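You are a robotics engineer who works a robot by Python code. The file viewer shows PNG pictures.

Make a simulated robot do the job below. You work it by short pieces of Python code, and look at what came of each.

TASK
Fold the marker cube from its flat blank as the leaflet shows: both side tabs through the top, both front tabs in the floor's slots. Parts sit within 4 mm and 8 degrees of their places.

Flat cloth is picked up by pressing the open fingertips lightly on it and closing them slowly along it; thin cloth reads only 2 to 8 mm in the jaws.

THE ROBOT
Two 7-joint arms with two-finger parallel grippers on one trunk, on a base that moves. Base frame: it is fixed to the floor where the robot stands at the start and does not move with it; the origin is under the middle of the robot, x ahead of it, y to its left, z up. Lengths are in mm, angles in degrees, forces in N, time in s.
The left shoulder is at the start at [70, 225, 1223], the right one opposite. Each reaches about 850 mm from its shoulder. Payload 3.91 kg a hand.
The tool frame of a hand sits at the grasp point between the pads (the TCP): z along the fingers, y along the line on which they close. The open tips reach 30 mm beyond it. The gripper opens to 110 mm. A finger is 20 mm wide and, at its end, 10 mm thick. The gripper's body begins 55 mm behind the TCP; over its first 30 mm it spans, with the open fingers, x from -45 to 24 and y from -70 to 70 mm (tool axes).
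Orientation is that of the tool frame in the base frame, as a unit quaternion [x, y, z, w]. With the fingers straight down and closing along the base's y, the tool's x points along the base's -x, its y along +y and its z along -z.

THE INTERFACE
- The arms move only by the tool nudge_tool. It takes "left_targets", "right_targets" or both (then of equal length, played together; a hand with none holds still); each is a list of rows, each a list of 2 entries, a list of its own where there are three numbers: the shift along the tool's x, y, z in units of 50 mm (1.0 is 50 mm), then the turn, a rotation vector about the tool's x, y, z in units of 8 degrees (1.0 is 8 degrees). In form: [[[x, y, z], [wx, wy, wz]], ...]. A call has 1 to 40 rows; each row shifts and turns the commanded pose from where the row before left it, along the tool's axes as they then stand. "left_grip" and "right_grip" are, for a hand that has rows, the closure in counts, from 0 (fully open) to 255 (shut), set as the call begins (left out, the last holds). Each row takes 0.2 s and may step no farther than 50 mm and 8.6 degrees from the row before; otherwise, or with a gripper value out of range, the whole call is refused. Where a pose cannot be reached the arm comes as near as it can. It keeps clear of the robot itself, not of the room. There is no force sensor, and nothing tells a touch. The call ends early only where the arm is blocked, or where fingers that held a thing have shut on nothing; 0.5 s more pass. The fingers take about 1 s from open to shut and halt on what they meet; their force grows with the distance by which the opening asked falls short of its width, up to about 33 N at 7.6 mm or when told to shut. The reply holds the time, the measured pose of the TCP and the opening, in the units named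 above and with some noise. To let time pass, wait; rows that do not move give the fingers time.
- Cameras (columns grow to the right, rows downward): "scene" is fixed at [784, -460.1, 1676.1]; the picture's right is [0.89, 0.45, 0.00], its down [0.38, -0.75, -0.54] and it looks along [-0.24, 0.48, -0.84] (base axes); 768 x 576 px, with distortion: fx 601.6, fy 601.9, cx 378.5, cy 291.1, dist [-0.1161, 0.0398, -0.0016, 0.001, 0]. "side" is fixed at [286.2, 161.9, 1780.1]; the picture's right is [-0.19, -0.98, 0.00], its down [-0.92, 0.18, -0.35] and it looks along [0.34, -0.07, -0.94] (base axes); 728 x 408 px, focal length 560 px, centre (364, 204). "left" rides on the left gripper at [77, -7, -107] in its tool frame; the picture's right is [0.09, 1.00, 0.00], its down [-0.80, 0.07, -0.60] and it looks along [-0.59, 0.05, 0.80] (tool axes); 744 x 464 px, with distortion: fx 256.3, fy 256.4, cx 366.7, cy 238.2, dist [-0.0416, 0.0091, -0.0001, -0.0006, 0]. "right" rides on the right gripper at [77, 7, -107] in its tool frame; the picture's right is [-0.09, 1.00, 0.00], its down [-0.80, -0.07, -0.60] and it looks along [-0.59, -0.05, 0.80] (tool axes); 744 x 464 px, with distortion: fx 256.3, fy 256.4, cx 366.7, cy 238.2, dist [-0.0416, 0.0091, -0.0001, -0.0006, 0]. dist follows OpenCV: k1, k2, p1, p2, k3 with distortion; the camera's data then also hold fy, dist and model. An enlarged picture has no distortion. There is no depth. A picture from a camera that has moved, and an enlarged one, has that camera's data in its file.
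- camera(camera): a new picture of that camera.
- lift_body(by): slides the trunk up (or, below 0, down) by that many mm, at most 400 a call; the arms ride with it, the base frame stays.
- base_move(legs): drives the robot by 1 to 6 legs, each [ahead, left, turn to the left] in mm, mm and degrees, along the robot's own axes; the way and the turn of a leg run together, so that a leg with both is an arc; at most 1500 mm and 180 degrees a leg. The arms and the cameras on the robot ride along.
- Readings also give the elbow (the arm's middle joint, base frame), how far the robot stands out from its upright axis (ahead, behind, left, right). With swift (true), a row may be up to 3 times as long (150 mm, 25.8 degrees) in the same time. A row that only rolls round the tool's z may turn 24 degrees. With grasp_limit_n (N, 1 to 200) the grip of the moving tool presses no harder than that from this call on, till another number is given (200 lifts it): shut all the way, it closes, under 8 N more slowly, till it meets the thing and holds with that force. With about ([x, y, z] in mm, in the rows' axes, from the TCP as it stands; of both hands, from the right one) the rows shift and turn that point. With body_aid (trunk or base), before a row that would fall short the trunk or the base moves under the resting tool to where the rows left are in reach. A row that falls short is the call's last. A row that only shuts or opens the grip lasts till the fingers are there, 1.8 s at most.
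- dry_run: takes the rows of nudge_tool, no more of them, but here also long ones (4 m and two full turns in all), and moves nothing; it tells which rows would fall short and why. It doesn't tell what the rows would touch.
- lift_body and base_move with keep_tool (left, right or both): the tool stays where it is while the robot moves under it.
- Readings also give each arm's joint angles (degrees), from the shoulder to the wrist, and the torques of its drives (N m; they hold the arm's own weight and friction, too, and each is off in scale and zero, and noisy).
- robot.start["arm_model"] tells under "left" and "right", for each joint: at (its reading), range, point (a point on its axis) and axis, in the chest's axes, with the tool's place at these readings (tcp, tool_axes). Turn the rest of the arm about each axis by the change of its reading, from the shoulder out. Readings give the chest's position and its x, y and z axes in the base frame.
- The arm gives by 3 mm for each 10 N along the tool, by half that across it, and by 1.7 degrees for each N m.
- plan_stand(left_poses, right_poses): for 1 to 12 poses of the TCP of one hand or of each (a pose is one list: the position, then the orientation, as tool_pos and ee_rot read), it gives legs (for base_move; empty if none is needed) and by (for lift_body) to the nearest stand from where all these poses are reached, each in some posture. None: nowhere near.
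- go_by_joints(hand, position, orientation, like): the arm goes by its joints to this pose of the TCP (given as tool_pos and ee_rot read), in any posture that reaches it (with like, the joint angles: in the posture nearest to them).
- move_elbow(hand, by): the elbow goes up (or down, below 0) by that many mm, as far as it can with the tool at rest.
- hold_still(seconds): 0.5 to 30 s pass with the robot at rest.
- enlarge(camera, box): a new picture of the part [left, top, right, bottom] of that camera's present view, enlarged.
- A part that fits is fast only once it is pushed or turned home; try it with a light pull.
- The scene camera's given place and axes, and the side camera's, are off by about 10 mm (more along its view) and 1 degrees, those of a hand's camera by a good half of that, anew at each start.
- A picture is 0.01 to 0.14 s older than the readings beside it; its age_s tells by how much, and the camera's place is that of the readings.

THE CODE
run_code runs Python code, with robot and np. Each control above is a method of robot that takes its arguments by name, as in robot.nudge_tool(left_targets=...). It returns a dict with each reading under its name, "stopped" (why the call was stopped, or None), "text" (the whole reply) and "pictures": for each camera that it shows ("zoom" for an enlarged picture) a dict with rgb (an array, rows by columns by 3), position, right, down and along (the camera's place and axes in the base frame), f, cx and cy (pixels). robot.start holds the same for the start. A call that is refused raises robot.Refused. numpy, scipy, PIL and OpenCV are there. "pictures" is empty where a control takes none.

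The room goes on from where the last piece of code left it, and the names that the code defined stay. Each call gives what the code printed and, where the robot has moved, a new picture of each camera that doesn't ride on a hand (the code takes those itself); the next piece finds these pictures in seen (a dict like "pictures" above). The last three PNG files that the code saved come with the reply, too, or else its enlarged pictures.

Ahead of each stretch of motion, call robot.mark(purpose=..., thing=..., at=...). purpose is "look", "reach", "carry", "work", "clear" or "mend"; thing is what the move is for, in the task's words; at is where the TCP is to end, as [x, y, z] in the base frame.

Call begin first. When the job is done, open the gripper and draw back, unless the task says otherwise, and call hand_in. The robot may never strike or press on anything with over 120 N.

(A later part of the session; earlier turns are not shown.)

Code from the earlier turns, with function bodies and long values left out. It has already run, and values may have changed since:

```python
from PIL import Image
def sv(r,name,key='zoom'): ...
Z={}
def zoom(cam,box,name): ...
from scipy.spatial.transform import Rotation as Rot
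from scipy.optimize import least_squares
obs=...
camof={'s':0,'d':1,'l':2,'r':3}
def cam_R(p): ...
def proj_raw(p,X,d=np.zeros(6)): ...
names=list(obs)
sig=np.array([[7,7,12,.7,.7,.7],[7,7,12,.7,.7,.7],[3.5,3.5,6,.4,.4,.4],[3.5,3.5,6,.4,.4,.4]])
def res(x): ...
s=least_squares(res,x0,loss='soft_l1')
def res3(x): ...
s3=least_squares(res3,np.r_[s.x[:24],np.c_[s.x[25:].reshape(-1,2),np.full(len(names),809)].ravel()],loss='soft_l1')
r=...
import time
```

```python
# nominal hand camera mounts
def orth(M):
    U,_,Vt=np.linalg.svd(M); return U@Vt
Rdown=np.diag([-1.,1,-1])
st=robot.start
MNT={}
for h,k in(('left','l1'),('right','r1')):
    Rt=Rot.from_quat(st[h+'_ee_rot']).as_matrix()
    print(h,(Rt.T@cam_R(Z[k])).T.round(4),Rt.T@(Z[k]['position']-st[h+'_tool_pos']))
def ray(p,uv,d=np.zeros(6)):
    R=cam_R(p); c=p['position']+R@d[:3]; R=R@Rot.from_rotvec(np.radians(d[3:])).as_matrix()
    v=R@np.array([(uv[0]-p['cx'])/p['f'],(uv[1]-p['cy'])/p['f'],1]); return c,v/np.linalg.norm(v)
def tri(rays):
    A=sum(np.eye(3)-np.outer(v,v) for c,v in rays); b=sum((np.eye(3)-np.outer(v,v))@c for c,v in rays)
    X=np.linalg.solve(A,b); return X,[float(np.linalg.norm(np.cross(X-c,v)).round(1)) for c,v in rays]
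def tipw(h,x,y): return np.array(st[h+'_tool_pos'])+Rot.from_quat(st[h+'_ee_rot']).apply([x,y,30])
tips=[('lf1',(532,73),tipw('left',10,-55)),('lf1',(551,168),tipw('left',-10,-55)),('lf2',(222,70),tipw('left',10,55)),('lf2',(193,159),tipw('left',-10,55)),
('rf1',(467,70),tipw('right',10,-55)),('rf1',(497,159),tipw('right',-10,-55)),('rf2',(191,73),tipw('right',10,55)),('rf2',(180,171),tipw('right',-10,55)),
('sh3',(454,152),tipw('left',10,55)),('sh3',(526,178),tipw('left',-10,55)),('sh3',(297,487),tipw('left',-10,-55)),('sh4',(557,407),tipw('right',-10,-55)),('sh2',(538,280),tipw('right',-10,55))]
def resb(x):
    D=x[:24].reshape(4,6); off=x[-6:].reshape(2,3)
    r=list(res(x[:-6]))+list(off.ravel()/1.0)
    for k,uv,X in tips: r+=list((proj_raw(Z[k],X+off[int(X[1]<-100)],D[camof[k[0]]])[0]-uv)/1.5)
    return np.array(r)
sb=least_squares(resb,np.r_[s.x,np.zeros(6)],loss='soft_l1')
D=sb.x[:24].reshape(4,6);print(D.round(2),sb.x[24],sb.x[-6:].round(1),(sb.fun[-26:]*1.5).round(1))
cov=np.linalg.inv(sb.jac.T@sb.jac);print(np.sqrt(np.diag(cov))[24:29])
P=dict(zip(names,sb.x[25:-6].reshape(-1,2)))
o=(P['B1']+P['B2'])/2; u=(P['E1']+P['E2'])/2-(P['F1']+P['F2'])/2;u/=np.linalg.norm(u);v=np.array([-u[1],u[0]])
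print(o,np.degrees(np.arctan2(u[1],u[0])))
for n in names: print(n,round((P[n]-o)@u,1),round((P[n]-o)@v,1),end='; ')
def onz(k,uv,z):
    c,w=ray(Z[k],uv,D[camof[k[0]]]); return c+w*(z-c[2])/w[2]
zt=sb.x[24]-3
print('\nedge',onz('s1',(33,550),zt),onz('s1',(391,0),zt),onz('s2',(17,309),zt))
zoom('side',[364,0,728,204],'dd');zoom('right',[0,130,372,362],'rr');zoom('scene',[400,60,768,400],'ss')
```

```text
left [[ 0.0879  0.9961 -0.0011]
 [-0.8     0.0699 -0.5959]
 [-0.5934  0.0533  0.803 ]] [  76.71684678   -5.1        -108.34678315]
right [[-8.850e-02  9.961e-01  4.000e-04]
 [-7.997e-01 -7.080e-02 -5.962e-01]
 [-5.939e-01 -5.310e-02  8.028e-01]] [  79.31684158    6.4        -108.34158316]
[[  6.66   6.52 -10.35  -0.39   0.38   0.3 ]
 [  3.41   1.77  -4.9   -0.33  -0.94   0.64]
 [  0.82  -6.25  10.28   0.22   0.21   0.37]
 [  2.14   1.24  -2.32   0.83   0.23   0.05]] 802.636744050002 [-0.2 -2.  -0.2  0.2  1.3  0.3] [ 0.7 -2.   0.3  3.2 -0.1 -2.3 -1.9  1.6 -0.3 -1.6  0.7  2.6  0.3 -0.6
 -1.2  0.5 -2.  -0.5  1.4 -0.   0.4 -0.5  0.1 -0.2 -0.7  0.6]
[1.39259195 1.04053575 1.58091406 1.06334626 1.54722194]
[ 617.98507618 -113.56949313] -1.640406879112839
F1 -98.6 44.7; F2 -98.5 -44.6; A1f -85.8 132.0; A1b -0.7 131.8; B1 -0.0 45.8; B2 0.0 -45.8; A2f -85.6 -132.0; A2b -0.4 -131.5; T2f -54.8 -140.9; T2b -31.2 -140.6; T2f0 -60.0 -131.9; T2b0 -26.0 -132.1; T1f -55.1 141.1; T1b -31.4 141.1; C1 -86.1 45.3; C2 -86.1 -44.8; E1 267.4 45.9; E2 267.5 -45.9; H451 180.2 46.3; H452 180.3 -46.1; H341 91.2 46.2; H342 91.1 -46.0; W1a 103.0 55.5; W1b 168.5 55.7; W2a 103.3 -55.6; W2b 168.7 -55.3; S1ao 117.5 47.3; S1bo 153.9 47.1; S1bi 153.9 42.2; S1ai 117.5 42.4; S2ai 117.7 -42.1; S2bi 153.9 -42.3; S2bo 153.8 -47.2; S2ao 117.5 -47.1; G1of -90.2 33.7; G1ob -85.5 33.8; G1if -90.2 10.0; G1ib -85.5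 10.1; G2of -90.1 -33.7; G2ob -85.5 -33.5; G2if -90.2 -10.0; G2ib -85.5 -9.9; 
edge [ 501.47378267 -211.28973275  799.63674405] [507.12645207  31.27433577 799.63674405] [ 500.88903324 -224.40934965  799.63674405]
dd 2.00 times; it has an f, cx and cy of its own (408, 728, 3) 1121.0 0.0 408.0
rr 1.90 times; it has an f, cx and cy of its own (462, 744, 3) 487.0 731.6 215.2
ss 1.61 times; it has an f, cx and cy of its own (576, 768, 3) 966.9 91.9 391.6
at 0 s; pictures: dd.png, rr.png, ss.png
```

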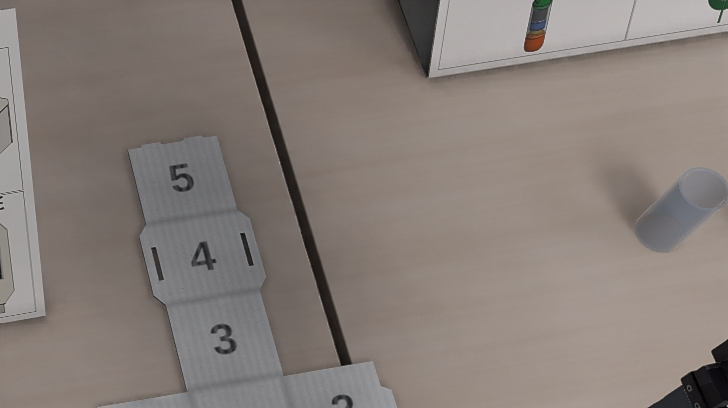

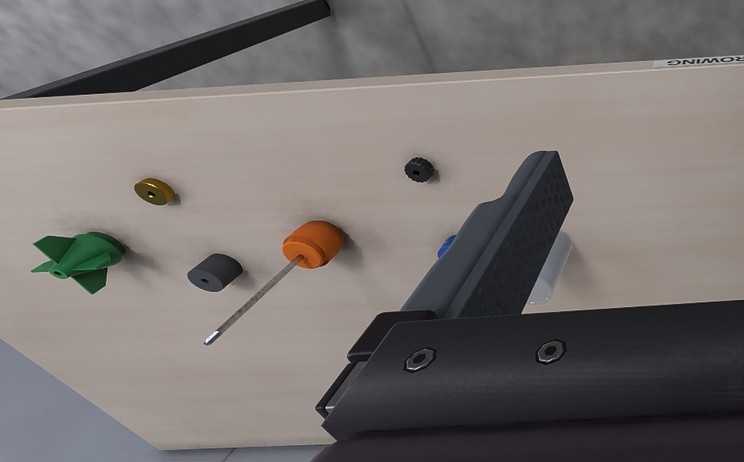

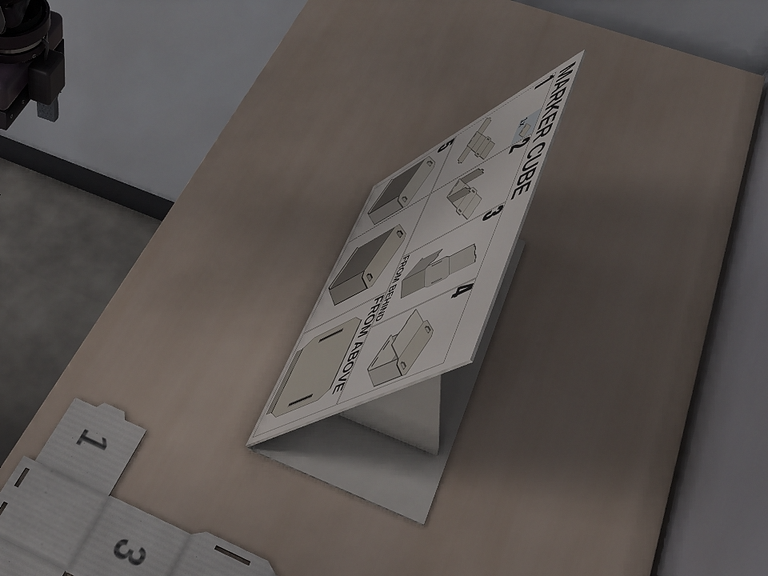

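```python
print('tube',onz('dd',(660,232),800),[onz('dd',(703,188),z).round() for z in (880,900,920)])
print('leaflet2',onz('dd',(429,77),800))
print('leaflet',onz('ss',(247,444),803),onz('ss',(423,524),802),tri([ray(Z['ss'],(472,361),D[0]),ray(st['pictures']['side'],(372,4),D[1])]))
AM=st['arm_model']
def rodr(a,t):
    K=np.array([[0,-a[2],a[1]],[a[2],0,-a[0]],[-a[1],a[0],0]]); return np.eye(3)+np.sin(t)*K+(1-np.cos(t))*K@K
AMn={h:dict(at=np.array(AM[h]['at']),pt=np.array(AM[h]['point']),ax=np.array(AM[h]['axis'])/np.linalg.norm(AM[h]['axis'],axis=1)[:,None],tcp=np.array(AM[h]['tcp']),R=orth(np.array(AM[h]['tool_axes']).T),rg=np.array(AM[h]['range'])) for h in AM}
def fk(h,q):
    m=AMn[h]; R=np.eye(3); t=np.zeros(3); pts=[];axs=[]
    for i in range(7):
        pts.append(R@m['pt'][i]+t); axs.append(R@m['ax'][i])
        Ri=rodr(m['ax'][i],np.radians(q[i]-m['at'][i])); t=t+R@(m['pt'][i]-Ri@m['pt'][i]); R=R@Ri
    return R@m['tcp']+t,R@m['R'],np.array(pts),np.array(axs)
def ik(h,p,R,q0,it=80,center=0.05):
    m=AMn[h]; q=np.array(q0,float); mid=m['rg'].mean(1); half=(m['rg'][:,1]-m['rg'][:,0])/2
    for k in range(it):
        t,Rc,pts,axs=fk(h,q)
        e=np.r_[(p-t)/300,Rot.from_matrix(R@Rc.T).as_rotvec()]
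        J=np.r_[np.cross(axs,t-pts).T/300,axs.T]
        Ji=J.T@np.linalg.inv(J@J.T+1e-3*np.eye(6))
        dq=Ji@e
        if k<it-10: dq+=(np.eye(7)-Ji@J)@(-center*10*((q-mid)/half)**5)
        dq*=min(1,0.3/np.abs(dq).max())
        q=np.clip(q+np.degrees(dq),m['rg'][:,0],m['rg'][:,1])
    return q,np.linalg.norm(e),np.min(np.minimum(q-m['rg'][:,0],m['rg'][:,1]-q)),pts[3]
def Rz(a): return Rot.from_euler('z',a,degrees=True).as_matrix()
def Ry(a): return Rot.from_euler('y',a,degrees=True).as_matrix()
def Rx(a): return Rot.from_euler('x',a,degrees=True).as_matrix()
def tcp_of(tip,R): return np.array(tip,float)-30*R[:,2]
rng=np.random.default_rng(0)
def sols(h,p,R,chest,n=8):
    out=[]
    for i in range(n):
        q0=AMn[h]['at'] if i==0 else rng.uniform(AMn[h]['rg'][:,0],AMn[h]['rg'][:,1])
        q,e,mg,el=ik(h,p-chest,R,q0)
        if e<3e-3 and not any(np.abs(q-o[0]).max()<15 for o in out): out.append((q.round(),round(mg),(el+chest).round()))
    return out
Lup=Ry(-78)@Rdown@Rz(180)
Rside=Rx(65)@Rz(90)@Rdown@Rz(180)
print(Lup.round(2),Rside.round(2))
poses={'Lhold':('left',[540,-111,813],Lup),'R1':('right',[545,-15,801],Rdown),'R2':('right',[540,-210,801],Rdown),'R3':('right',[690,-115,801],Rdown),'Rs':('right',[720,-130,840],Rside),'Rs2':('right',[600,-130,950],Rside),'Rs3':('right',[500,-130,830],Rside)}
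for chest in ([120,-150,1150],[120,-100,1223],[120,-220,1150]):
    print(chest)
    for n,(h,tp,R) in poses.items():
        print(' ',n,*sols(h,tcp_of(tp,R),R,np.array(chest)),sep='\n      ')
```

```text
tube [ 688.71381448 -562.44874884  800.        ] [array([ 690., -560.,  880.]), array([ 681., -544.,  900.]), array([ 672., -528.,  920.])]
leaflet2 [ 908.75863859 -401.76550779  800.        ]
leaflet [722.03077709  49.39962777 803.        ] [911.85904941  42.7997074  802.        ] (array([ 872.27356433,   42.9013665 , 1062.43856939]), [0.7, 0.7])
[[ 0.21  0.    0.98]
 [ 0.   -1.    0.  ]
 [ 0.98  0.   -0.21]] [[ 0.    1.    0.  ]
 [ 0.42 -0.    0.91]
 [ 0.91 -0.   -0.42]]
[120, -150, 1150]
 
      Lhold
      (array([-38.,  -3., -39., 118.,  33.,   3., 160.]), 12, array([ 15.,  47., 904.]))
 
      R1
      (array([ 113.,  -22., -130.,   78.,  -45.,   31., -166.]), 1, array([ 441., -249., 1248.]))
      (array([  26.,  -18.,  -49.,   81.,   23., -113.,   30.]), 2, array([ 322., -267.,  905.]))
 
      R2
      (array([  94.,   24., -106.,  104.,  -75.,    1.,  169.]), 3, array([ 467., -477., 1168.]))
 
      R3
      (array([  40.,  -17.,  -27.,   63.,   20., -106.,   12.]), 6, array([ 382., -279.,  944.]))
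 
      Rs
 
      Rs2
      (array([  75.,   52.,  -84.,  105.,  -33.,   28., -118.]), 39, array([ 381., -597., 1102.]))
 
      Rs3
      (array([  55.,   57.,  -87.,  115.,  -24.,   17., -132.]), 29, array([ 333., -616., 1051.]))
[120, -100, 1223]
 
      Lhold
      (array([-36., -13., -34.,  99.,  27.,  15., 161.]), 10, array([ 30.,  45., 979.]))
      (array([  61.,    3., -126.,   97.,  -49., -110.,   -6.]), 5, array([ 444.,  127., 1070.]))
 
      R1
      (array([  18.,  -11.,  -45.,   84.,   21., -105.,   26.]), 10, array([ 289., -253.,  951.]))
      (array([ 76.,  -3., -97.,  71., -79., -11., 164.]), 5, array([ 474., -286., 1150.]))
 
      R2
      (array([   3.,    5.,  -24.,  107.,   17., -109.,    8.]), 6, array([ 221., -340.,  925.]))
      (array([  80.,   32., -102.,  101.,  -74.,  -11.,  158.]), 10, array([ 445., -468., 1174.]))
 
      R3
      (array([ 33., -13., -22.,  63.,  12., -98.,  13.]), 10, array([ 359., -252.,  989.]))
      (array([ 35., -13., -26.,  60.,  32., -98.,  -4.]), 10, array([ 366., -247.,  996.]))
      (array([ 34., -13., -13.,  62., -24., -98.,  42.]), 10, array([ 364., -252.,  992.]))
      (array([ 77.,  -2., -95.,  40., -78.,  -5., 132.]), 6, array([ 477., -295., 1157.]))
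 
      Rs
      (array([  72.,   28., -110.,   53.,   -8.,   55., -123.]), 37, array([ 444., -447., 1132.]))
      (array([ 51.,  -9.,  71.,  24., -71., -92., 127.]), 13, array([ 422., -296., 1041.]))
      (array([ 65., -10.,  73.,  18.,  74., -83.,  -5.]), 10, array([ 459., -290., 1104.]))
 
      Rs2
      (array([  70.,   56.,  -89.,  100.,  -29.,   33., -128.]), 44, array([ 361., -560., 1162.]))
 
      Rs3
      (array([  54.,   59.,  -96.,  105.,  -18.,   26., -141.]), 31, array([ 324., -570., 1121.]))
[120, -220, 1150]
 
      Lhold
      (array([-45.,  -2., -25., 125.,  20.,   0., 165.]), 7, array([-12., -12., 924.]))
 
      R1
 
      R2
      (array([ 118.,   -1., -133.,  100.,  -43.,   21., -170.]), 2, array([ 456., -422., 1279.]))
 
      R3
 
      Rs
      (array([  76.,   21., -102.,   61.,  -17.,   42., -119.]), 44, array([ 464., -532., 1080.]))
      (array([  84.,   18., -121.,   61.,    7.,   43., -100.]), 26, array([ 473., -523., 1109.]))
 
      Rs2
      (array([  74.,   41.,  -83.,  102.,  -32.,   21., -115.]), 42, array([ 417., -626., 1090.]))
 
      Rs3
      (array([  57.,   46.,  -89.,  112.,  -22.,   10., -128.]), 32, array([ 374., -645., 1030.]))
at 0 s; pictures: none, as the robot has not moved
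```

```python
def Lori(yaw,tilt): return Rz(-yaw-1.64)@Ry(-(90-tilt))@Rdown@Rz(180)
def Rori(tilt,roll=0,yaw=0): return Rz(-1.64+yaw)@Rx(tilt)@Rdown@Rz(-roll)
print(Rori(90,90).round(2))
qL=[61,10,-120,97,-45,-90,-6]; qR=[80,25,-102,90,-70,-5,150]
poses={'Lh0':('left',[560,-111,813],Lori(0,12),qL),'Lh30':('left',[545,-118,813],Lori(30,15),qL),'L5':('left',[460,-108,910],Lori(60,20),qL),
'R1':('right',[545,-15,801],Rori(-3),qR),'R1b':('right',[545,-135,880],Rori(-3),qR),'R2':('right',[540,-210,801],Rori(3),qR),'R2b':('right',[540,-90,880],Rori(10),qR),'R3':('right',[690,-115,801],Rori(0),qR),'R3b':('right',[675,-115,848],Ry(-38)@Rori(0),qR),
'Rs':('right',[760,-135,880],Rori(70,30),[72,28,-110,53,-8,55,120]),'Rs2':('right',[620,-135,1000],Rori(90,90),[72,50,-90,90,-8,30,60]),'Rs3':('right',[510,-135,890],Rori(90,180),[60,50,-90,100,-8,20,-30])}
import itertools
t0=time.time();out=[]
for cx,cy,cz,hd in itertools.product([90,130,170],[-100,-50,0],[1160,1223,1280],[0,15]):
    c=np.array([cx,cy,cz]);Rh=Rz(hd);ms=[]
    for n,(h,tp,R,q0) in poses.items():
        q,e,mg,el=ik(h,Rh.T@(tcp_of(tp,R)-c),Rh.T@R,q0,it=40); ms.append(round(mg) if e<4e-3 else -round(e*100+1))
    out.append((min(ms),sum(min(m,15) for m in ms),(cx,cy,cz,hd),ms))
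out.sort(reverse=True);print(list(poses),time.time()-t0)
for o_ in out[:25]:print(o_)
```

```text
[[-0.   -1.    0.03]
 [-0.    0.03  1.  ]
 [-1.    0.   -0.  ]]
['Lh0', 'Lh30', 'L5', 'R1', 'R1b', 'R2', 'R2b', 'R3', 'R3b', 'Rs', 'Rs2', 'Rs3'] 4.78398585319519
(-18, 8, (170, -50, 1160, 0), [-2, 7, -12, -18, -16, 9, -13, 8, 0, 37, 35, 29])
(-20, 32, (170, -50, 1223, 0), [3, -8, -20, -8, -11, 11, -4, 9, 32, 39, 42, 39])
(-21, -27, (170, -100, 1160, 0), [-4, 2, -14, -18, -21, 2, -18, 7, -8, 38, 34, 27])
(-31, 4, (170, -100, 1223, 0), [1, -10, -31, -7, -16, 9, -9, 7, 33, 40, 40, 37])
(-32, 3, (130, -100, 1160, 0), [5, -9, -32, -5, -10, 7, -7, 6, 3, 36, 42, 33])
(-35, 26, (130, -50, 1160, 0), [6, 0, -35, -6, -5, 10, -2, 8, 5, 36, 44, 35])
(-38, 37, (170, 0, 1223, 0), [5, -7, -38, -7, -2, 12, 4, 10, 29, 38, 44, 42])
(-38, 14, (170, 0, 1160, 0), [2, 7, -38, -16, -7, 9, -4, 9, 7, 36, 38, 31])
(-44, 18, (170, -50, 1280, 0), [7, -33, -44, 4, -4, 13, 6, 9, 38, 39, 49, 50])
(-47, 22, (130, -50, 1223, 0), [9, -26, -47, 2, 0, 12, 4, 8, 40, 34, 50, 45])
(-48, 4, (130, -100, 1223, 0), [7, -30, -48, 3, -6, 11, 1, 6, 37, 36, 49, 44])
(-48, 1, (170, -100, 1280, 0), [4, -29, -48, 2, -9, 11, 2, 8, 41, 41, 48, 48])
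(-51, -168, (170, -100, 1160, 15), [8, -29, -51, -37, -38, -5, -34, 7, -34, 49, 23, 20])
(-52, 25, (170, 0, 1280, 0), [5, -33, -52, 4, 4, 15, 11, 11, 35, 36, 52, 51])
(-57, 28, (130, 0, 1160, 0), [8, 2, -57, -5, 3, 10, 4, 9, 9, 37, 47, 38])
(-58, -1, (90, -100, 1160, 0), [11, -34, -58, 4, 1, 10, 2, 5, 13, 28, 52, 41])
(-61, 27, (130, 0, 1223, 0), [11, -21, -61, 3, 5, 12, 9, 9, 34, 31, 52, 48])
(-63, 5, (90, -50, 1160, 0), [12, -24, -63, 3, 4, 10, 5, 6, 7, 27, 53, 42])
(-64, -149, (170, -50, 1160, 15), [9, -42, -64, -36, -29, 6, -25, 8, -21, 48, 26, 23])
(-65, -3, (130, -50, 1280, 0), [11, -51, -65, 4, 5, 13, 11, 9, 46, 22, 56, 56])
(-65, -19, (130, -100, 1280, 0), [11, -56, -65, 2, 1, 12, 8, 8, 45, 23, 56, 55])
(-65, -112, (170, -100, 1223, 15), [10, -52, -65, -24, -32, 6, -23, 8, 26, 50, 30, 31])
(-69, -17, (90, -100, 1223, 0), [14, -56, -69, 3, 4, 11, 7, 9, 41, 16, 58, 51])
(-70, -103, (170, -50, 1223, 15), [3, -57, -70, -23, -23, 12, -14, 9, 21, 50, 33, 34])
(-72, -142, (130, -100, 1160, 15), [15, -59, -72, -24, -24, 3, -21, 7, -12, 43, 31, 26])
at 0 s; pictures: none, as the robot has not moved
```

```python
for chest in ([120,0,1223],[120,-50,1250]):
    print(chest)
    for n,tp,R in (('0',[560,-111,813],Lori(0,12)),('30',[545,-118,813],Lori(30,15)),('30,30',[545,-118,813],Lori(30,30)),('45',[545,-118,813],Lori(45,25)),('L5',[460,-108,910],Lori(60,20))):
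        print(' ',n,*sols('left',tcp_of(tp,R),R,np.array(chest),20),'down',*sols('left',tcp_of(tp,R),R@Rz(180),np.array(chest),20),sep='\n      ')
```

```text
[120, 0, 1223]
 
      0
      (array([-26., -23., -41.,  82.,  35.,  18., 161.]), 0, array([ 83.,  97., 972.]))
      (array([   7.,   -6.,  -83.,   71.,   77.,  -16., -167.]), 5, array([226., 174., 930.]))
      (array([  61.,  -12., -125.,   80.,  -45., -101.,  -12.]), 11, array([ 434.,  147., 1074.]))
      down
      (array([  66.,  -12., -136.,   84.,   -1., -100.,  135.]), 11, array([ 446.,  148., 1095.]))
      (array([ -9., -11., -62.,  76.,  61.,   3.,   1.]), 12, array([152., 150., 934.]))
      (array([  54.,  -14., -118.,   72.,  -75., -106., -168.]), 4, array([ 413.,  134., 1050.]))
 
      30
      (array([-30., -12., -28., 100.,  -4.,  -5., 155.]), 11, array([ 56., 156., 961.]))
      (array([  31.,   20., -106.,   95.,   57.,  -29., -147.]), 25, array([333., 308., 974.]))
      down
      (array([  2.,  17., -70.,  98.,  36., -13.,  11.]), 40, array([203., 297., 932.]))
 
      30,30
      (array([-27., -12., -35., 105.,  11., -27., 153.]), 11, array([ 69., 154., 955.]))
      (array([  47.,   20., -112.,  103.,   40.,  -53., -129.]), 35, array([ 393.,  313., 1024.]))
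      down
      (array([ 11.,  19., -75., 104.,  34., -39.,  16.]), 40, array([248., 305., 940.]))
      (array([-23.,  -6., -39., 105.,  14., -28., -21.]), 17, array([ 85., 181., 943.]))
 
      45
      (array([-26., -13., -20., 104., -22., -29., 157.]), 10, array([ 78., 151., 953.]))
      (array([  43.,   30., -104.,  104.,   26.,  -31., -132.]), 40, array([ 367.,  359., 1023.]))
      down
      (array([ 13.,  28., -70., 105.,  12., -25.,  26.]), 39, array([257., 349., 958.]))
      (array([ -0.,  21., -54., 105.,   3., -24.,  14.]), 39, array([198., 318., 937.]))
 
      L5
      (array([  41.,   45.,  -98.,  127.,   16.,  -25., -140.]), 17, array([ 332.,  425., 1052.]))
      (array([  75.,   33., -135.,  126.,   38.,  -30., -125.]), 12, array([ 434.,  375., 1143.]))
      down
      (array([ 13.,  43., -69., 127.,   0., -24.,  29.]), 17, array([247., 415., 998.]))
      (array([ -7.,  32., -46., 127., -15., -24.,  19.]), 17, array([166., 374., 962.]))
      (array([ 32.,  45., -88., 127.,  11., -24.,  36.]), 17, array([ 305.,  426., 1033.]))
[120, -50, 1250]
 
      0
      (array([-29., -20., -33.,  86.,  26.,  19., 160.]), 3, array([ 66.,  64., 998.]))
      (array([   5.,    2.,  -81.,   76.,   74.,  -14., -163.]), 9, array([217., 167., 951.]))
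      (array([  61.,   -8., -129.,   82.,  -50., -102.,   -2.]), 13, array([ 437.,  119., 1096.]))
      down
      (array([  67.,   -9., -143.,   87.,   -1., -100.,  142.]), 4, array([ 451.,  115., 1124.]))
      (array([-11.,  -4., -59.,  81.,  57.,   4.,   4.]), 19, array([140., 138., 955.]))
      (array([  55.,   -9., -123.,   76.,  -74., -106., -164.]), 8, array([ 420.,  113., 1073.]))
 
      30
      (array([-32., -11., -18.,  99., -15.,  -3., 156.]), 12, array([ 48., 111., 991.]))
      (array([  27.,   27., -102.,   95.,   54.,  -21., -145.]), 27, array([ 307.,  296., 1003.]))
      down
      (array([-10.,  19., -54.,  99.,  23.,  -5.,   8.]), 42, array([148., 259., 964.]))
 
      30,30
      (array([-31., -11., -24., 107.,  -2., -25., 155.]), 12, array([ 52., 110., 989.]))
      (array([  40.,   29., -107.,  105.,   41.,  -43., -134.]), 38, array([ 355.,  307., 1039.]))
      down
      (array([  8.,  27., -71., 106.,  29., -33.,  20.]), 38, array([230., 295., 978.]))
 
      45
      (array([-26., -13.,  -9., 103., -33., -26., 159.]), 10, array([ 75., 107., 979.]))
      (array([  38.,   37., -101.,  104.,   26.,  -22., -135.]), 37, array([ 337.,  342., 1051.]))
      down
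      (array([ 11.,  35., -68., 105.,  11., -18.,  28.]), 39, array([ 243.,  332., 1000.]))
      (array([ -4.,  27., -49., 105.,  -1., -17.,  16.]), 39, array([180., 298., 975.]))
      (array([ 33.,  38., -94., 104.,  23., -21.,  42.]), 40, array([ 319.,  344., 1040.]))
      (array([-15.,  15., -33., 105., -12., -18.,   3.]), 38, array([127., 244., 963.]))
 
      L5
      (array([  33.,   55.,  -93.,  127.,   14.,  -14., -143.]), 17, array([ 289.,  409., 1091.]))
      down
      (array([ 10.,  52., -67., 127.,   1., -14.,  30.]), 17, array([ 230.,  402., 1057.]))
      (array([-12.,  41., -41., 127., -16., -15.,  21.]), 17, array([ 152.,  363., 1017.]))
at 0 s; pictures: none, as the robot has not moved
```

```python
qL=[31,20,-106,95,57,-29,-147]
poses.update({'Lh0':('left',[560,-111,813],Lori(0,12),qL),'Lh30':('left',[545,-118,813],Lori(25,15),qL),'L5':('left',[460,-108,910],Lori(60,20),qL)})
for c in ([135,0,1223],[135,30,1223],[150,0,1270]):
    print(c)
    for n,(h,tp,R,q0) in poses.items():
        q,e,mg,el=ik(h,tcp_of(tp,R)-c,R,q0,it=80); print('  ',n,q.round(),round(e,4),round(mg),(el+c).round())
print('legs',[onz('dd',(0,0),0)][:0],tri([ray(st['pictures']['side'],(459,297),D[1]),ray(Z['r1'],(0,0),D[3])])[1][:0])
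for uv in ((459,297),(492,292)):
    c,w=ray(st['pictures']['side'],uv,D[1]); print(c-w*c[2]/w[2])
```

```text
[135, 0, 1223]
   Lh0 [   4.   -6.  -81.   73.   77.  -13. -169.] 0.0 3 [225. 174. 928.]
   Lh30 [  25.   16. -103.   93.   64.  -29. -154.] 0.0 18 [323. 290. 956.]
   L5 [  40.   45. -100.  129.   18.  -25. -143.] 0.0 15 [ 343.  425. 1049.]
   R1 [  81.   12. -103.   91.  -78.  -10.  170.] 0.0 2 [ 493. -270. 1172.]
   R1b [  99.   34. -111.  111.  -76.    1.  167.] 0.0 5 [ 456. -378. 1258.]
   R2 [ 75.  54. -97. 108. -72. -12. 144.] 0.0 12 [ 387. -454. 1173.]
   R2b [ 88.  41. -98. 113. -72.  -2. 163.] 0.0 9 [ 440. -406. 1213.]
   R3 [  80.   18. -100.   63.  -75.   -2.  137.] 0.0 9 [ 487. -300. 1172.]
   R3b [ 18.  30. -36. 109. -35. -72.  80.] 0.0 35 [ 298. -363.  975.]
   Rs [ 70.  29. -96.  35. -41.  71.  88.] 0.0 33 [ 457. -352. 1131.]
   Rs2 [ 43.  64. -62.  91. -24.  62.  47.] 0.0 53 [ 308. -487. 1124.]
   Rs3 [ 23.  68. -63.  97. -18.  61. -58.] 0.0 47 [ 259. -496. 1109.]
[135, 30, 1223]
   Lh0 [   6.  -12.  -83.   65.   78.  -14. -167.] 0.0 5 [233. 173. 936.]
   Lh30 [  27.   10. -105.   88.   65.  -32. -153.] 0.0 19 [332. 290. 955.]
   L5 [  44.   38. -104.  125.   21.  -29. -141.] 0.0 19 [ 370.  426. 1042.]
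   R1 [  81.   18. -104.   95.  -77.  -10.  169.] 0.0 3 [ 488. -267. 1175.]
   R1b [ 100.   40. -112.  113.  -76.    0.  164.] 0.0 8 [ 440. -372. 1257.]
   R2 [ 74.  58. -96. 108. -71. -12. 139.] 0.0 13 [ 368. -439. 1175.]
   R2b [ 88.  46. -99. 115. -72.  -2. 159.] 0.0 12 [ 422. -398. 1215.]
   R3 [  81.   23. -100.   66.  -74.   -2.  135.] 0.0 10 [ 481. -292. 1175.]
   R3b [ 16.  33. -31. 111. -41. -69.  83.] 0.0 33 [ 287. -348.  980.]
   Rs [  71.   30. -101.   33.  -36.   76.   92.] 0.0 31 [ 455. -328. 1135.]
   Rs2 [ 44.  66. -63.  89. -25.  66.  46.] 0.0 49 [ 302. -462. 1132.]
   Rs3 [ 23.  70. -64.  94. -18.  66. -59.] 0.0 49 [ 255. -471. 1120.]
[150, 0, 1270]
   Lh0 [   2.   -9.  -82.   62.   76.   -9. -160.] 0.0 8 [230. 160. 977.]
   Lh30 [  20.   14. -102.   84.   63.  -22. -151.] 0.0 21 [313. 278. 990.]
   L5 [  36.   43. -104.  122.   25.  -20. -148.] 0.0 22 [ 349.  416. 1079.]
   R1 [ 70.  13. -99.  87. -78. -19. 166.] 0.0 6 [ 494. -271. 1168.]
   R1b [  89.   35. -108.  110.  -76.   -8.  166.] 0.0 6 [ 472. -381. 1260.]
   R2 [ 62.  53. -90. 105. -70. -19. 139.] 0.0 14 [ 388. -453. 1180.]
   R2b [ 77.  41. -95. 112. -71. -11. 160.] 0.0 12 [ 447. -408. 1216.]
   R3 [ 71.  19. -93.  61. -74. -11. 133.] 0.0 10 [ 490. -302. 1177.]
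   R3b [ 21.  37. -50. 107. -22. -66.  80.] 0.0 37 [ 317. -393. 1043.]
   Rs [ 66.  27. -98.  31. -34.  72.  89.] 0.0 29 [ 467. -342. 1155.]
   Rs2 [ 39.  62. -64.  88. -25.  63.  40.] 0.0 52 [ 321. -481. 1156.]
   Rs3 [ 22.  64. -67.  90. -20.  63. -65.] 0.0 52 [ 279. -485. 1135.]
legs [] []
[ 559.7032411  -170.13894731    0.        ]
[ 554.26679508 -277.10151538    0.        ]
at 0 s; pictures: none, as the robot has not moved
```

```python
import cv2
def hand_boxes(h,w):
    cy=-7 if h=='left' else 7
    B=[]
    for s_ in (1,-1):
        B+=[((-10,10),tuple(sorted((s_*w/2,s_*(w/2+10)))),(5,30)),((-11.5,11.5),tuple(sorted((s_*w/2,s_*(w/2+14)))),(-40,5)),((-14,14),tuple(sorted((s_*w/2,s_*(w/2+15)))),(-70,-40))]
    B+=[((-24,24),(-48,48),(-107,-55)),((-45,-24),(-17,17),(-105,-62)),((-40,40),(-40,40),(-150,-107)),((60,97),(cy-17,cy+17),(-142,-103)),((35,65),(-8,8),(-138,-122)),((-48,48),(-48,48),(-290,-150))]
    return np.array(B,float)
def box_edges(b):
    c=np.array(list(itertools.product(*b)));return [(c[i],c[j]) for i in range(8) for j in range(i) if bin(i^j).count('1')==1]
def draw(p,d,segs,img=None,col=(0,255,0),gain=1.0):
    if img is None: img=np.clip(p['rgb']*gain,0,255).astype(np.uint8).copy()
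    for a,b in segs:
        if min((a-p['position'])@p['along'],(b-p['position'])@p['along'])<15: continue
        q=proj_raw(p,np.array([a,b]),d)
        if np.abs(q).max()<2e4: cv2.line(img,tuple((q[0]*16).astype(int)),tuple((q[1]*16).astype(int)),col,1,cv2.LINE_AA,4)
    return img
def hand_segs(h,p,R,w): return [(p+R@a,p+R@b) for bx in hand_boxes(h,w) for a,b in box_edges(bx)]
Image.fromarray(draw(Z['sh1'],D[0],hand_segs('left',np.array(st['left_tool_pos']),Rdown,110),gain=1.8)).save('a.png')
zoom('side',[320,200,500,380],'dl')
Image.fromarray(draw(Z['dl'],D[1],hand_segs('left',np.array(st['left_tool_pos']),Rdown,110),gain=1.5)).save('b.png')
```

```text
dl 2.27 times; it has an f, cx and cy of its own (408, 728, 3) 1270.4 259.7 9.1
at 0 s; pictures: a.png, dl.png, b.png
```

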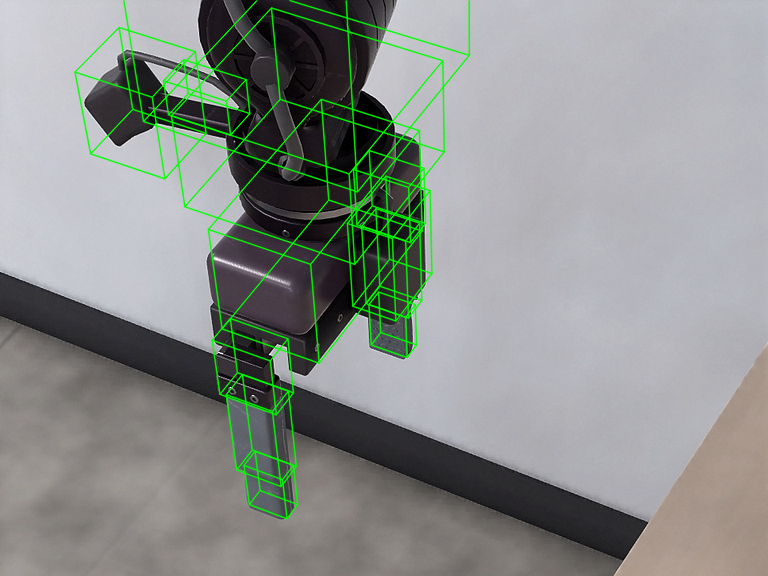

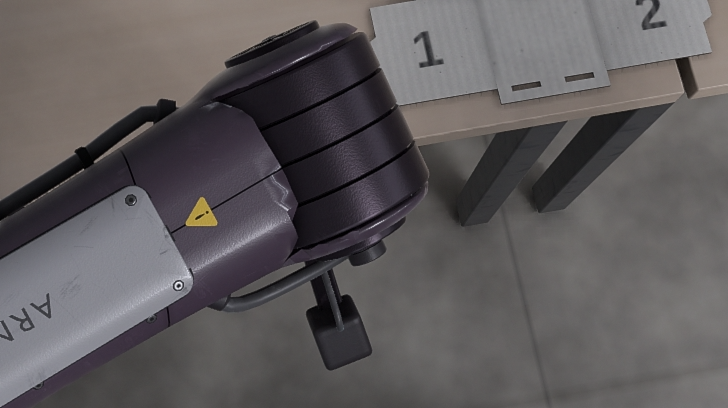

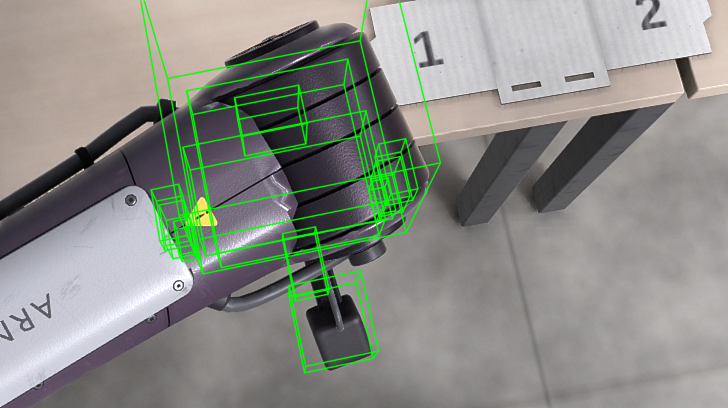

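```python
robot.mark(purpose='reach',thing='flat blank of the marker cube',at=[558,131,1043])
r=robot.base_move(legs=[[135,0,0]]); print(r['text']); last=r
p=zoom('left',[60,60,330,228],'l3');print(p['position'],p['along'],p['right'])
p=zoom('right',[390,70,640,226],'r3');print(p['position'],p['along'],p['right'])
```

```text
clock: 2.1
left_tool_pos: [558.1, 132.3, 1042.4]
left_ee_rot: [-0.001, 1.0, 0.001, -0.001]
left_width: 109.7
left_joint angles: [115.9, 37.8, -103.8, 114.8, -83.8, 19.3, 165.6]
left_joint torques: [13.82, -0.05, 7.99, -2.17, -0.16, 0.07, -0.01]
left_elbow: [430.8, 392.9, 1328.0]
right_tool_pos: [560.4, -325.6, 1139.7]
right_ee_rot: [-0.001, 1.0, 0.001, -0.002]
right_width: 110.1
right_joint angles: [-17.0, 132.3, 29.0, 110.5, -79.2, 39.2, 131.6]
right_joint torques: [8.26, 5.31, 8.32, -4.15, -0.26, -0.01, 0.03]
right_elbow: [284.1, -440.5, 1416.2]
trunk travel left (down, up): [-718.0, 222.0]
robot x, y, heading: [135.9, -3.0, 0.2]
stands out: [479.0, 265.0, 462.0, 523.0]
chest position: [140.1, 0.2, 1223.3]
chest axes: [[1.0, 0.0017, -0.0042], [-0.0017, 1.0, 0.0007], [0.0042, -0.0007, 1.0]]
l3 2.62 times; it has an f, cx and cy of its own (462, 744, 3) 670.7 839.9 488.2
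[ 480.9  126.  1149.5] [ 0.5904  0.0547 -0.8052] [-0.0893  0.996   0.0022]
r3 2.82 times; it has an f, cx and cy of its own (462, 744, 3) 721.8 -64.6 496.0
[ 484.4 -321.1 1247.9] [ 0.5896 -0.0508 -0.806 ] [0.0876 0.9961 0.0013]
at 2 s; pictures: scene, side, l3.png, r3.png
```

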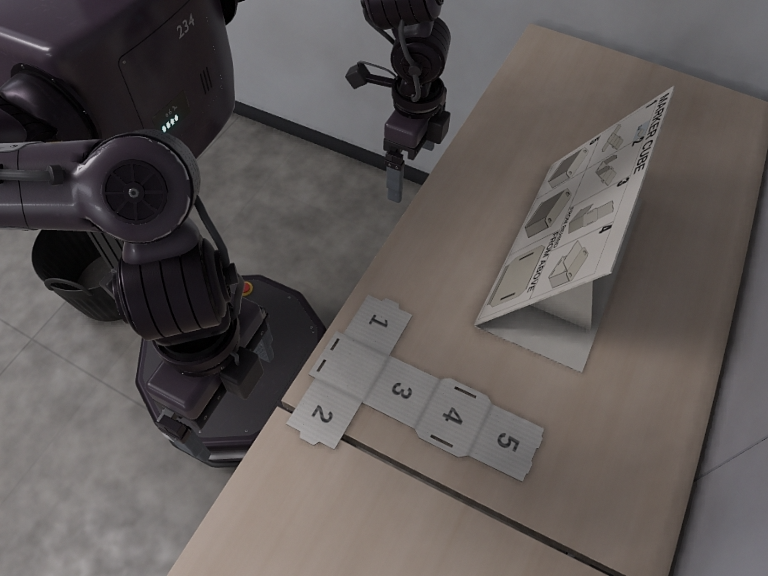

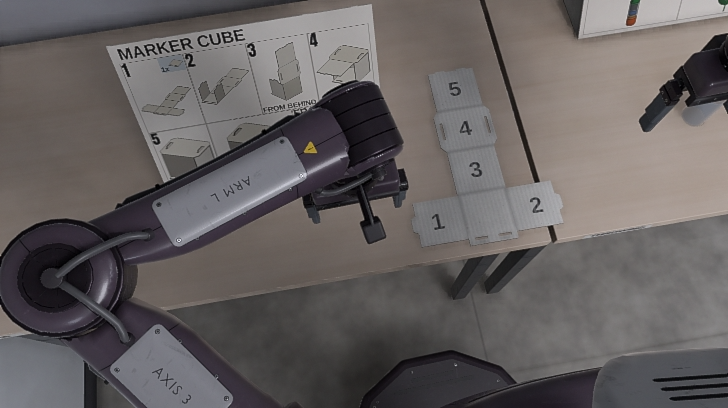

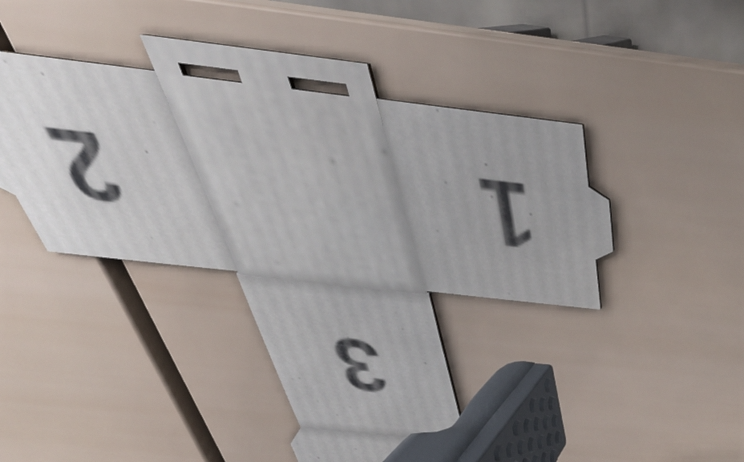

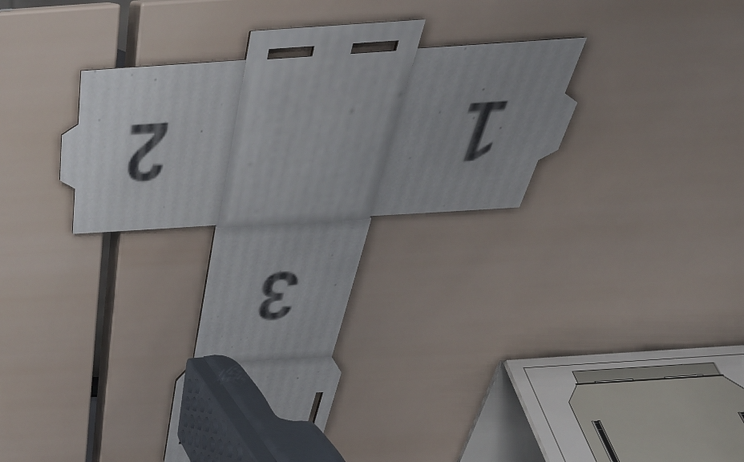

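```python
CH=np.array([140.1,-0.4,1223.1]); RCH=orth(np.array([[1,0.0008,-0.004],[-0.0008,1,0.0007],[0.004,-0.0007,1]]).T)
O=np.array([618.0,-113.6,800.0]); RB=Rz(-1.64)
def W(u,v,w): return O+RB@np.array([u,v,w],float)
def Lc(p): return (np.array(p)-O)@RB
def fkw(h,q):
    t,R,pts,_=fk(h,q); return CH+RCH@t,RCH@R,pts@RCH.T+CH
def ikw(h,p,R,q0,**k): 
    q,e,mg,el=ik(h,RCH.T@(p-CH),RCH.T@R,q0,**k); return q,e,mg,CH+RCH@el
for h in AM: print(h,fkw(h,last[h+'_joint angles'])[0].round(1))
RLh=Lori(18,15); pLh=tcp_of(W(-85,-3,48),RLh)
RR1=Rori(-3.5,yaw=5); pR1=tcp_of(W(-72,106,45),RR1)
qLt,e,mg,el=ikw('left',pLh,RLh,qL);print(qLt.round(),e,mg,el)
print(ikw('left',tcp_of(W(-73,-6,12),RLh),RLh,qL))
qRt,e,mg,el=ikw('right',pR1,RR1,qR);print(qRt.round(),e,mg,el)
print(ikw('right',pR1-[0,0,45],RR1,qR))
for h,qt in(('left',qLt),('right',qRt)):
    q0=np.array(last[h+'_joint angles'])
    for s_ in np.linspace(0,1,11):
        t,R,pts=fkw(h,q0+(qt-q0)*s_); print(h,round(s_,1),t.round(),R[:,2].round(2),pts[3].round())
```

```text
left [ 554.7  134.  1044. ]
right [ 557.7 -325.8 1141.6]
[  15.   12.  -96.   98.   72.  -27. -170.] 1.3533032185033478e-15 1.8356128104592528 [282.3508319  268.83219501 935.74865125]
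(array([  17.82539036,   10.66712549,  -97.91267197,   89.46571495,
         69.74109163,  -26.88951601, -161.39889375]), np.float64(4.675707172399924e-16), np.float64(10.601106249012759), array([294.10569458, 261.62067148, 938.14670522]))
[  91.   10. -107.   95.  -77.   -1.  171.] 7.123344073630277e-16 0.8294215109765446 [ 504.51494006 -257.92880488 1220.57932268]
(array([  81.64924399,    9.98615497, -104.54308476,   89.44899252,
        -77.3555593 ,   -8.91381595,  166.55516177]), np.float64(8.817015738192033e-16), np.float64(5.4448382279486225), array([ 500.62601058, -257.26091253, 1174.65521499]))
left 0.0 [ 555.  134. 1044.] [ 0.  0. -1.] [ 431.  394. 1328.]
left 0.1 [554.  56. 995.] [-0.03 -0.23 -0.97] [ 453.  383. 1289.]
left 0.2 [542. -22. 962.] [-0.06 -0.47 -0.88] [ 468.  371. 1246.]
left 0.3 [526. -93. 946.] [-0.07 -0.68 -0.73] [ 474.  359. 1199.]
left 0.4 [ 514. -151.  945.] [-0.03 -0.85 -0.53] [ 471.  347. 1152.]
left 0.5 [ 510. -192.  952.] [ 0.07 -0.94 -0.33] [ 459.  334. 1104.]
left 0.6 [ 515. -212.  958.] [ 0.24 -0.96 -0.15] [ 439.  322. 1060.]
left 0.7 [ 526. -210.  955.] [ 0.44 -0.89 -0.04] [ 410.  309. 1019.]
left 0.8 [ 534. -189.  937.] [ 0.65 -0.76 -0.02] [373. 295. 984.]
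left 0.9 [ 531. -152.  902.] [ 0.82 -0.56 -0.1 ] [330. 282. 956.]
left 1.0 [ 506. -104.  856.] [ 0.91 -0.32 -0.26] [282. 269. 936.]
right 0.0 [ 558. -326. 1142.] [ 0. -0. -1.] [ 284. -440. 1418.]
right 0.1 [ 548. -387. 1121.] [ 0.07  0.12 -0.99] [ 242. -481. 1375.]
right 0.2 [ 539. -413. 1076.] [ 0.11  0.26 -0.96] [ 219. -510. 1317.]
right 0.3 [ 539. -398. 1020.] [ 0.11  0.4  -0.91] [ 218. -523. 1253.]
right 0.4 [ 549. -347.  968.] [ 0.07  0.52 -0.85] [ 241. -522. 1193.]
right 0.5 [ 560. -269.  932.] [-0.01  0.6  -0.8 ] [ 284. -504. 1146.]
right 0.6 [ 564. -180.  912.] [-0.11  0.61 -0.79] [ 338. -473. 1119.]
right 0.7 [557. -98. 902.] [-0.21  0.54 -0.82] [ 396. -430. 1115.]
right 0.8 [543. -37. 893.] [-0.24  0.39 -0.89] [ 448. -378. 1134.]
right 0.9 [536.  -5. 883.] [-0.18  0.18 -0.97] [ 486. -320. 1172.]
right 1.0 [549.  -4. 875.] [ 0.   -0.06 -1.  ] [ 505. -258. 1221.]
at 2 s; pictures: none, as the robot has not moved
```

```python
RLh=Lori(24,15); pLh=tcp_of(W(-80,-3,45),RLh)
qLt,e,mg,el=ikw('left',pLh,RLh,qL);print(qLt.round(),e,mg,el)
robot.mark(purpose='reach',thing="the blank's floor",at=pLh.round().tolist())
r=robot.go_by_joints(hand='left',position=pLh.tolist(),orientation=Rot.from_matrix(RLh).as_quat().tolist(),like=qLt.tolist()); print(r['text']); last=r
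CMD={'left':(pLh,RLh)}
print(pLh,Rot.from_matrix(RLh).as_quat())
r=robot.camera(camera='left'); sv(r,'a.png','left')
p=zoom('left',[170,70,570,320],'l4');print(p['position'],p['along'],p['right'])
```

```text
[  24.   17. -102.  100.   67.  -30. -162.] 6.352109750528453e-16 9.82217245701645 [318.6722294  294.4382311  953.30246989]
clock: 9.1
left_tool_pos: [512.4, -102.1, 851.9]
left_ee_rot: [0.773, -0.176, 0.594, 0.135]
left_width: 109.7
left_joint angles: [25.1, 16.8, -103.6, 100.0, 68.5, -31.0, -161.2]
left_joint torques: [6.36, -3.84, 4.27, 7.38, 0.43, 0.87, -0.11]
left_elbow: [323.2, 294.3, 956.3]
right_tool_pos: [559.9, -326.1, 1139.7]
right_ee_rot: [-0.001, 1.0, 0.001, -0.001]
right_width: 110.1
right_joint angles: [-17.3, 132.5, 29.0, 110.3, -79.1, 39.2, 131.7]
right_joint torques: [8.0, 5.56, 8.24, -4.66, -0.14, 0.09, -0.08]
right_elbow: [287.0, -438.9, 1416.6]
trunk travel left (down, up): [-718.0, 222.0]
robot x, y, heading: [135.8, -3.0, 0.2]
stands out: [479.0, 265.0, 354.0, 523.0]
chest position: [137.6, -0.8, 1224.4]
chest axes: [[1.0, 0.0017, -0.0028], [-0.0017, 1.0, 0.0014], [0.0028, -0.0014, 1.0]]
[ 511.822559   -101.77008701  852.76457135] [ 0.7735766  -0.17603628  0.5935862   0.13507739]
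l4 1.79 times; it has an f, cx and cy of its own (462, 744, 3) 457.5 364.9 311.5
[441.  -61.3 955. ] [ 0.5405 -0.3171 -0.7794] [-0.4102 -0.908   0.0849]
at 9 s; pictures: scene, side, a.png, l4.png
```

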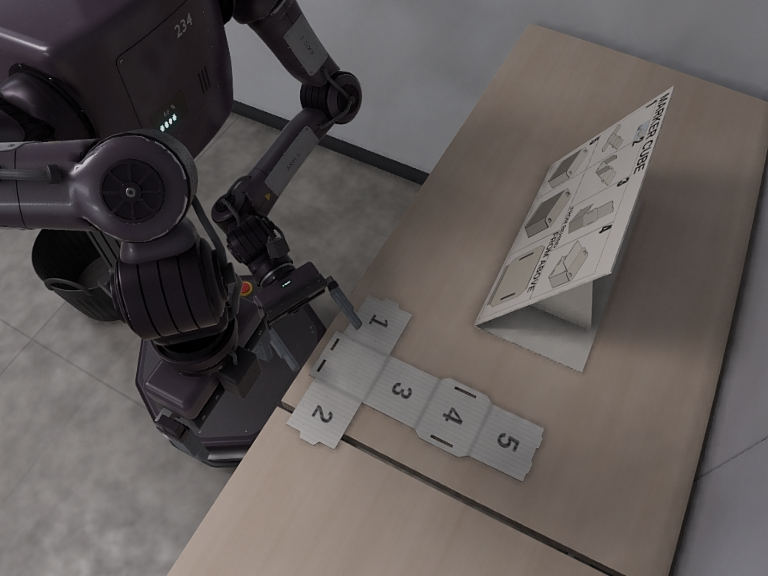

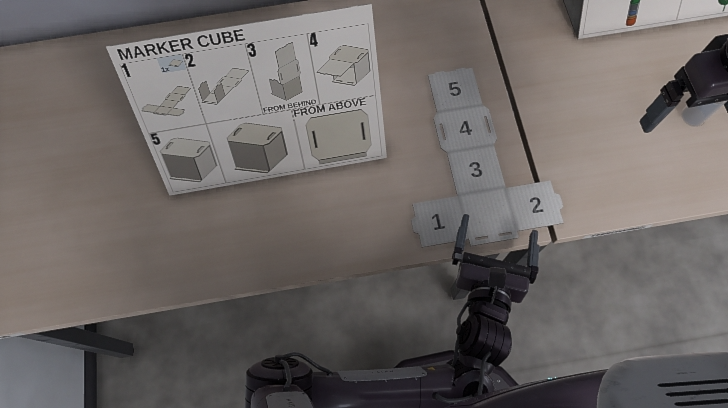

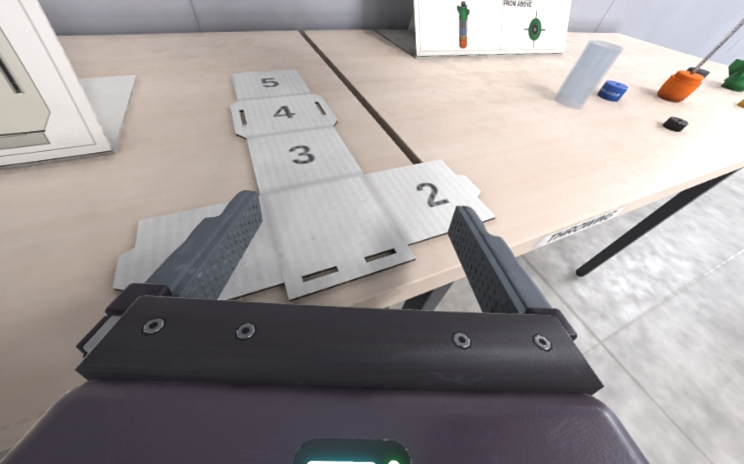

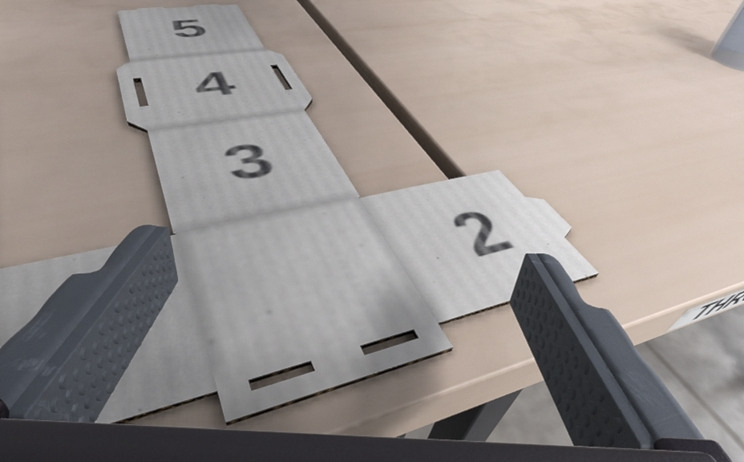

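```python
zoom('side',[435,195,559,265],'d4')
zoom('scene',[260,280,390,378],'s4')
zoom('left',[245,165,505,327],'l5')
```

```text
d4 5.83 times; it has an f, cx and cy of its own (408, 728, 3) 3266.8 -411.2 52.5
s4 5.83 times; it has an f, cx and cy of its own (576, 768, 3) 3508.8 698.7 64.8
l5 2.80 times; it has an f, cx and cy of its own (462, 744, 3) 718.7 347.4 208.3
at 9 s; pictures: d4.png, s4.png, l5.png
```

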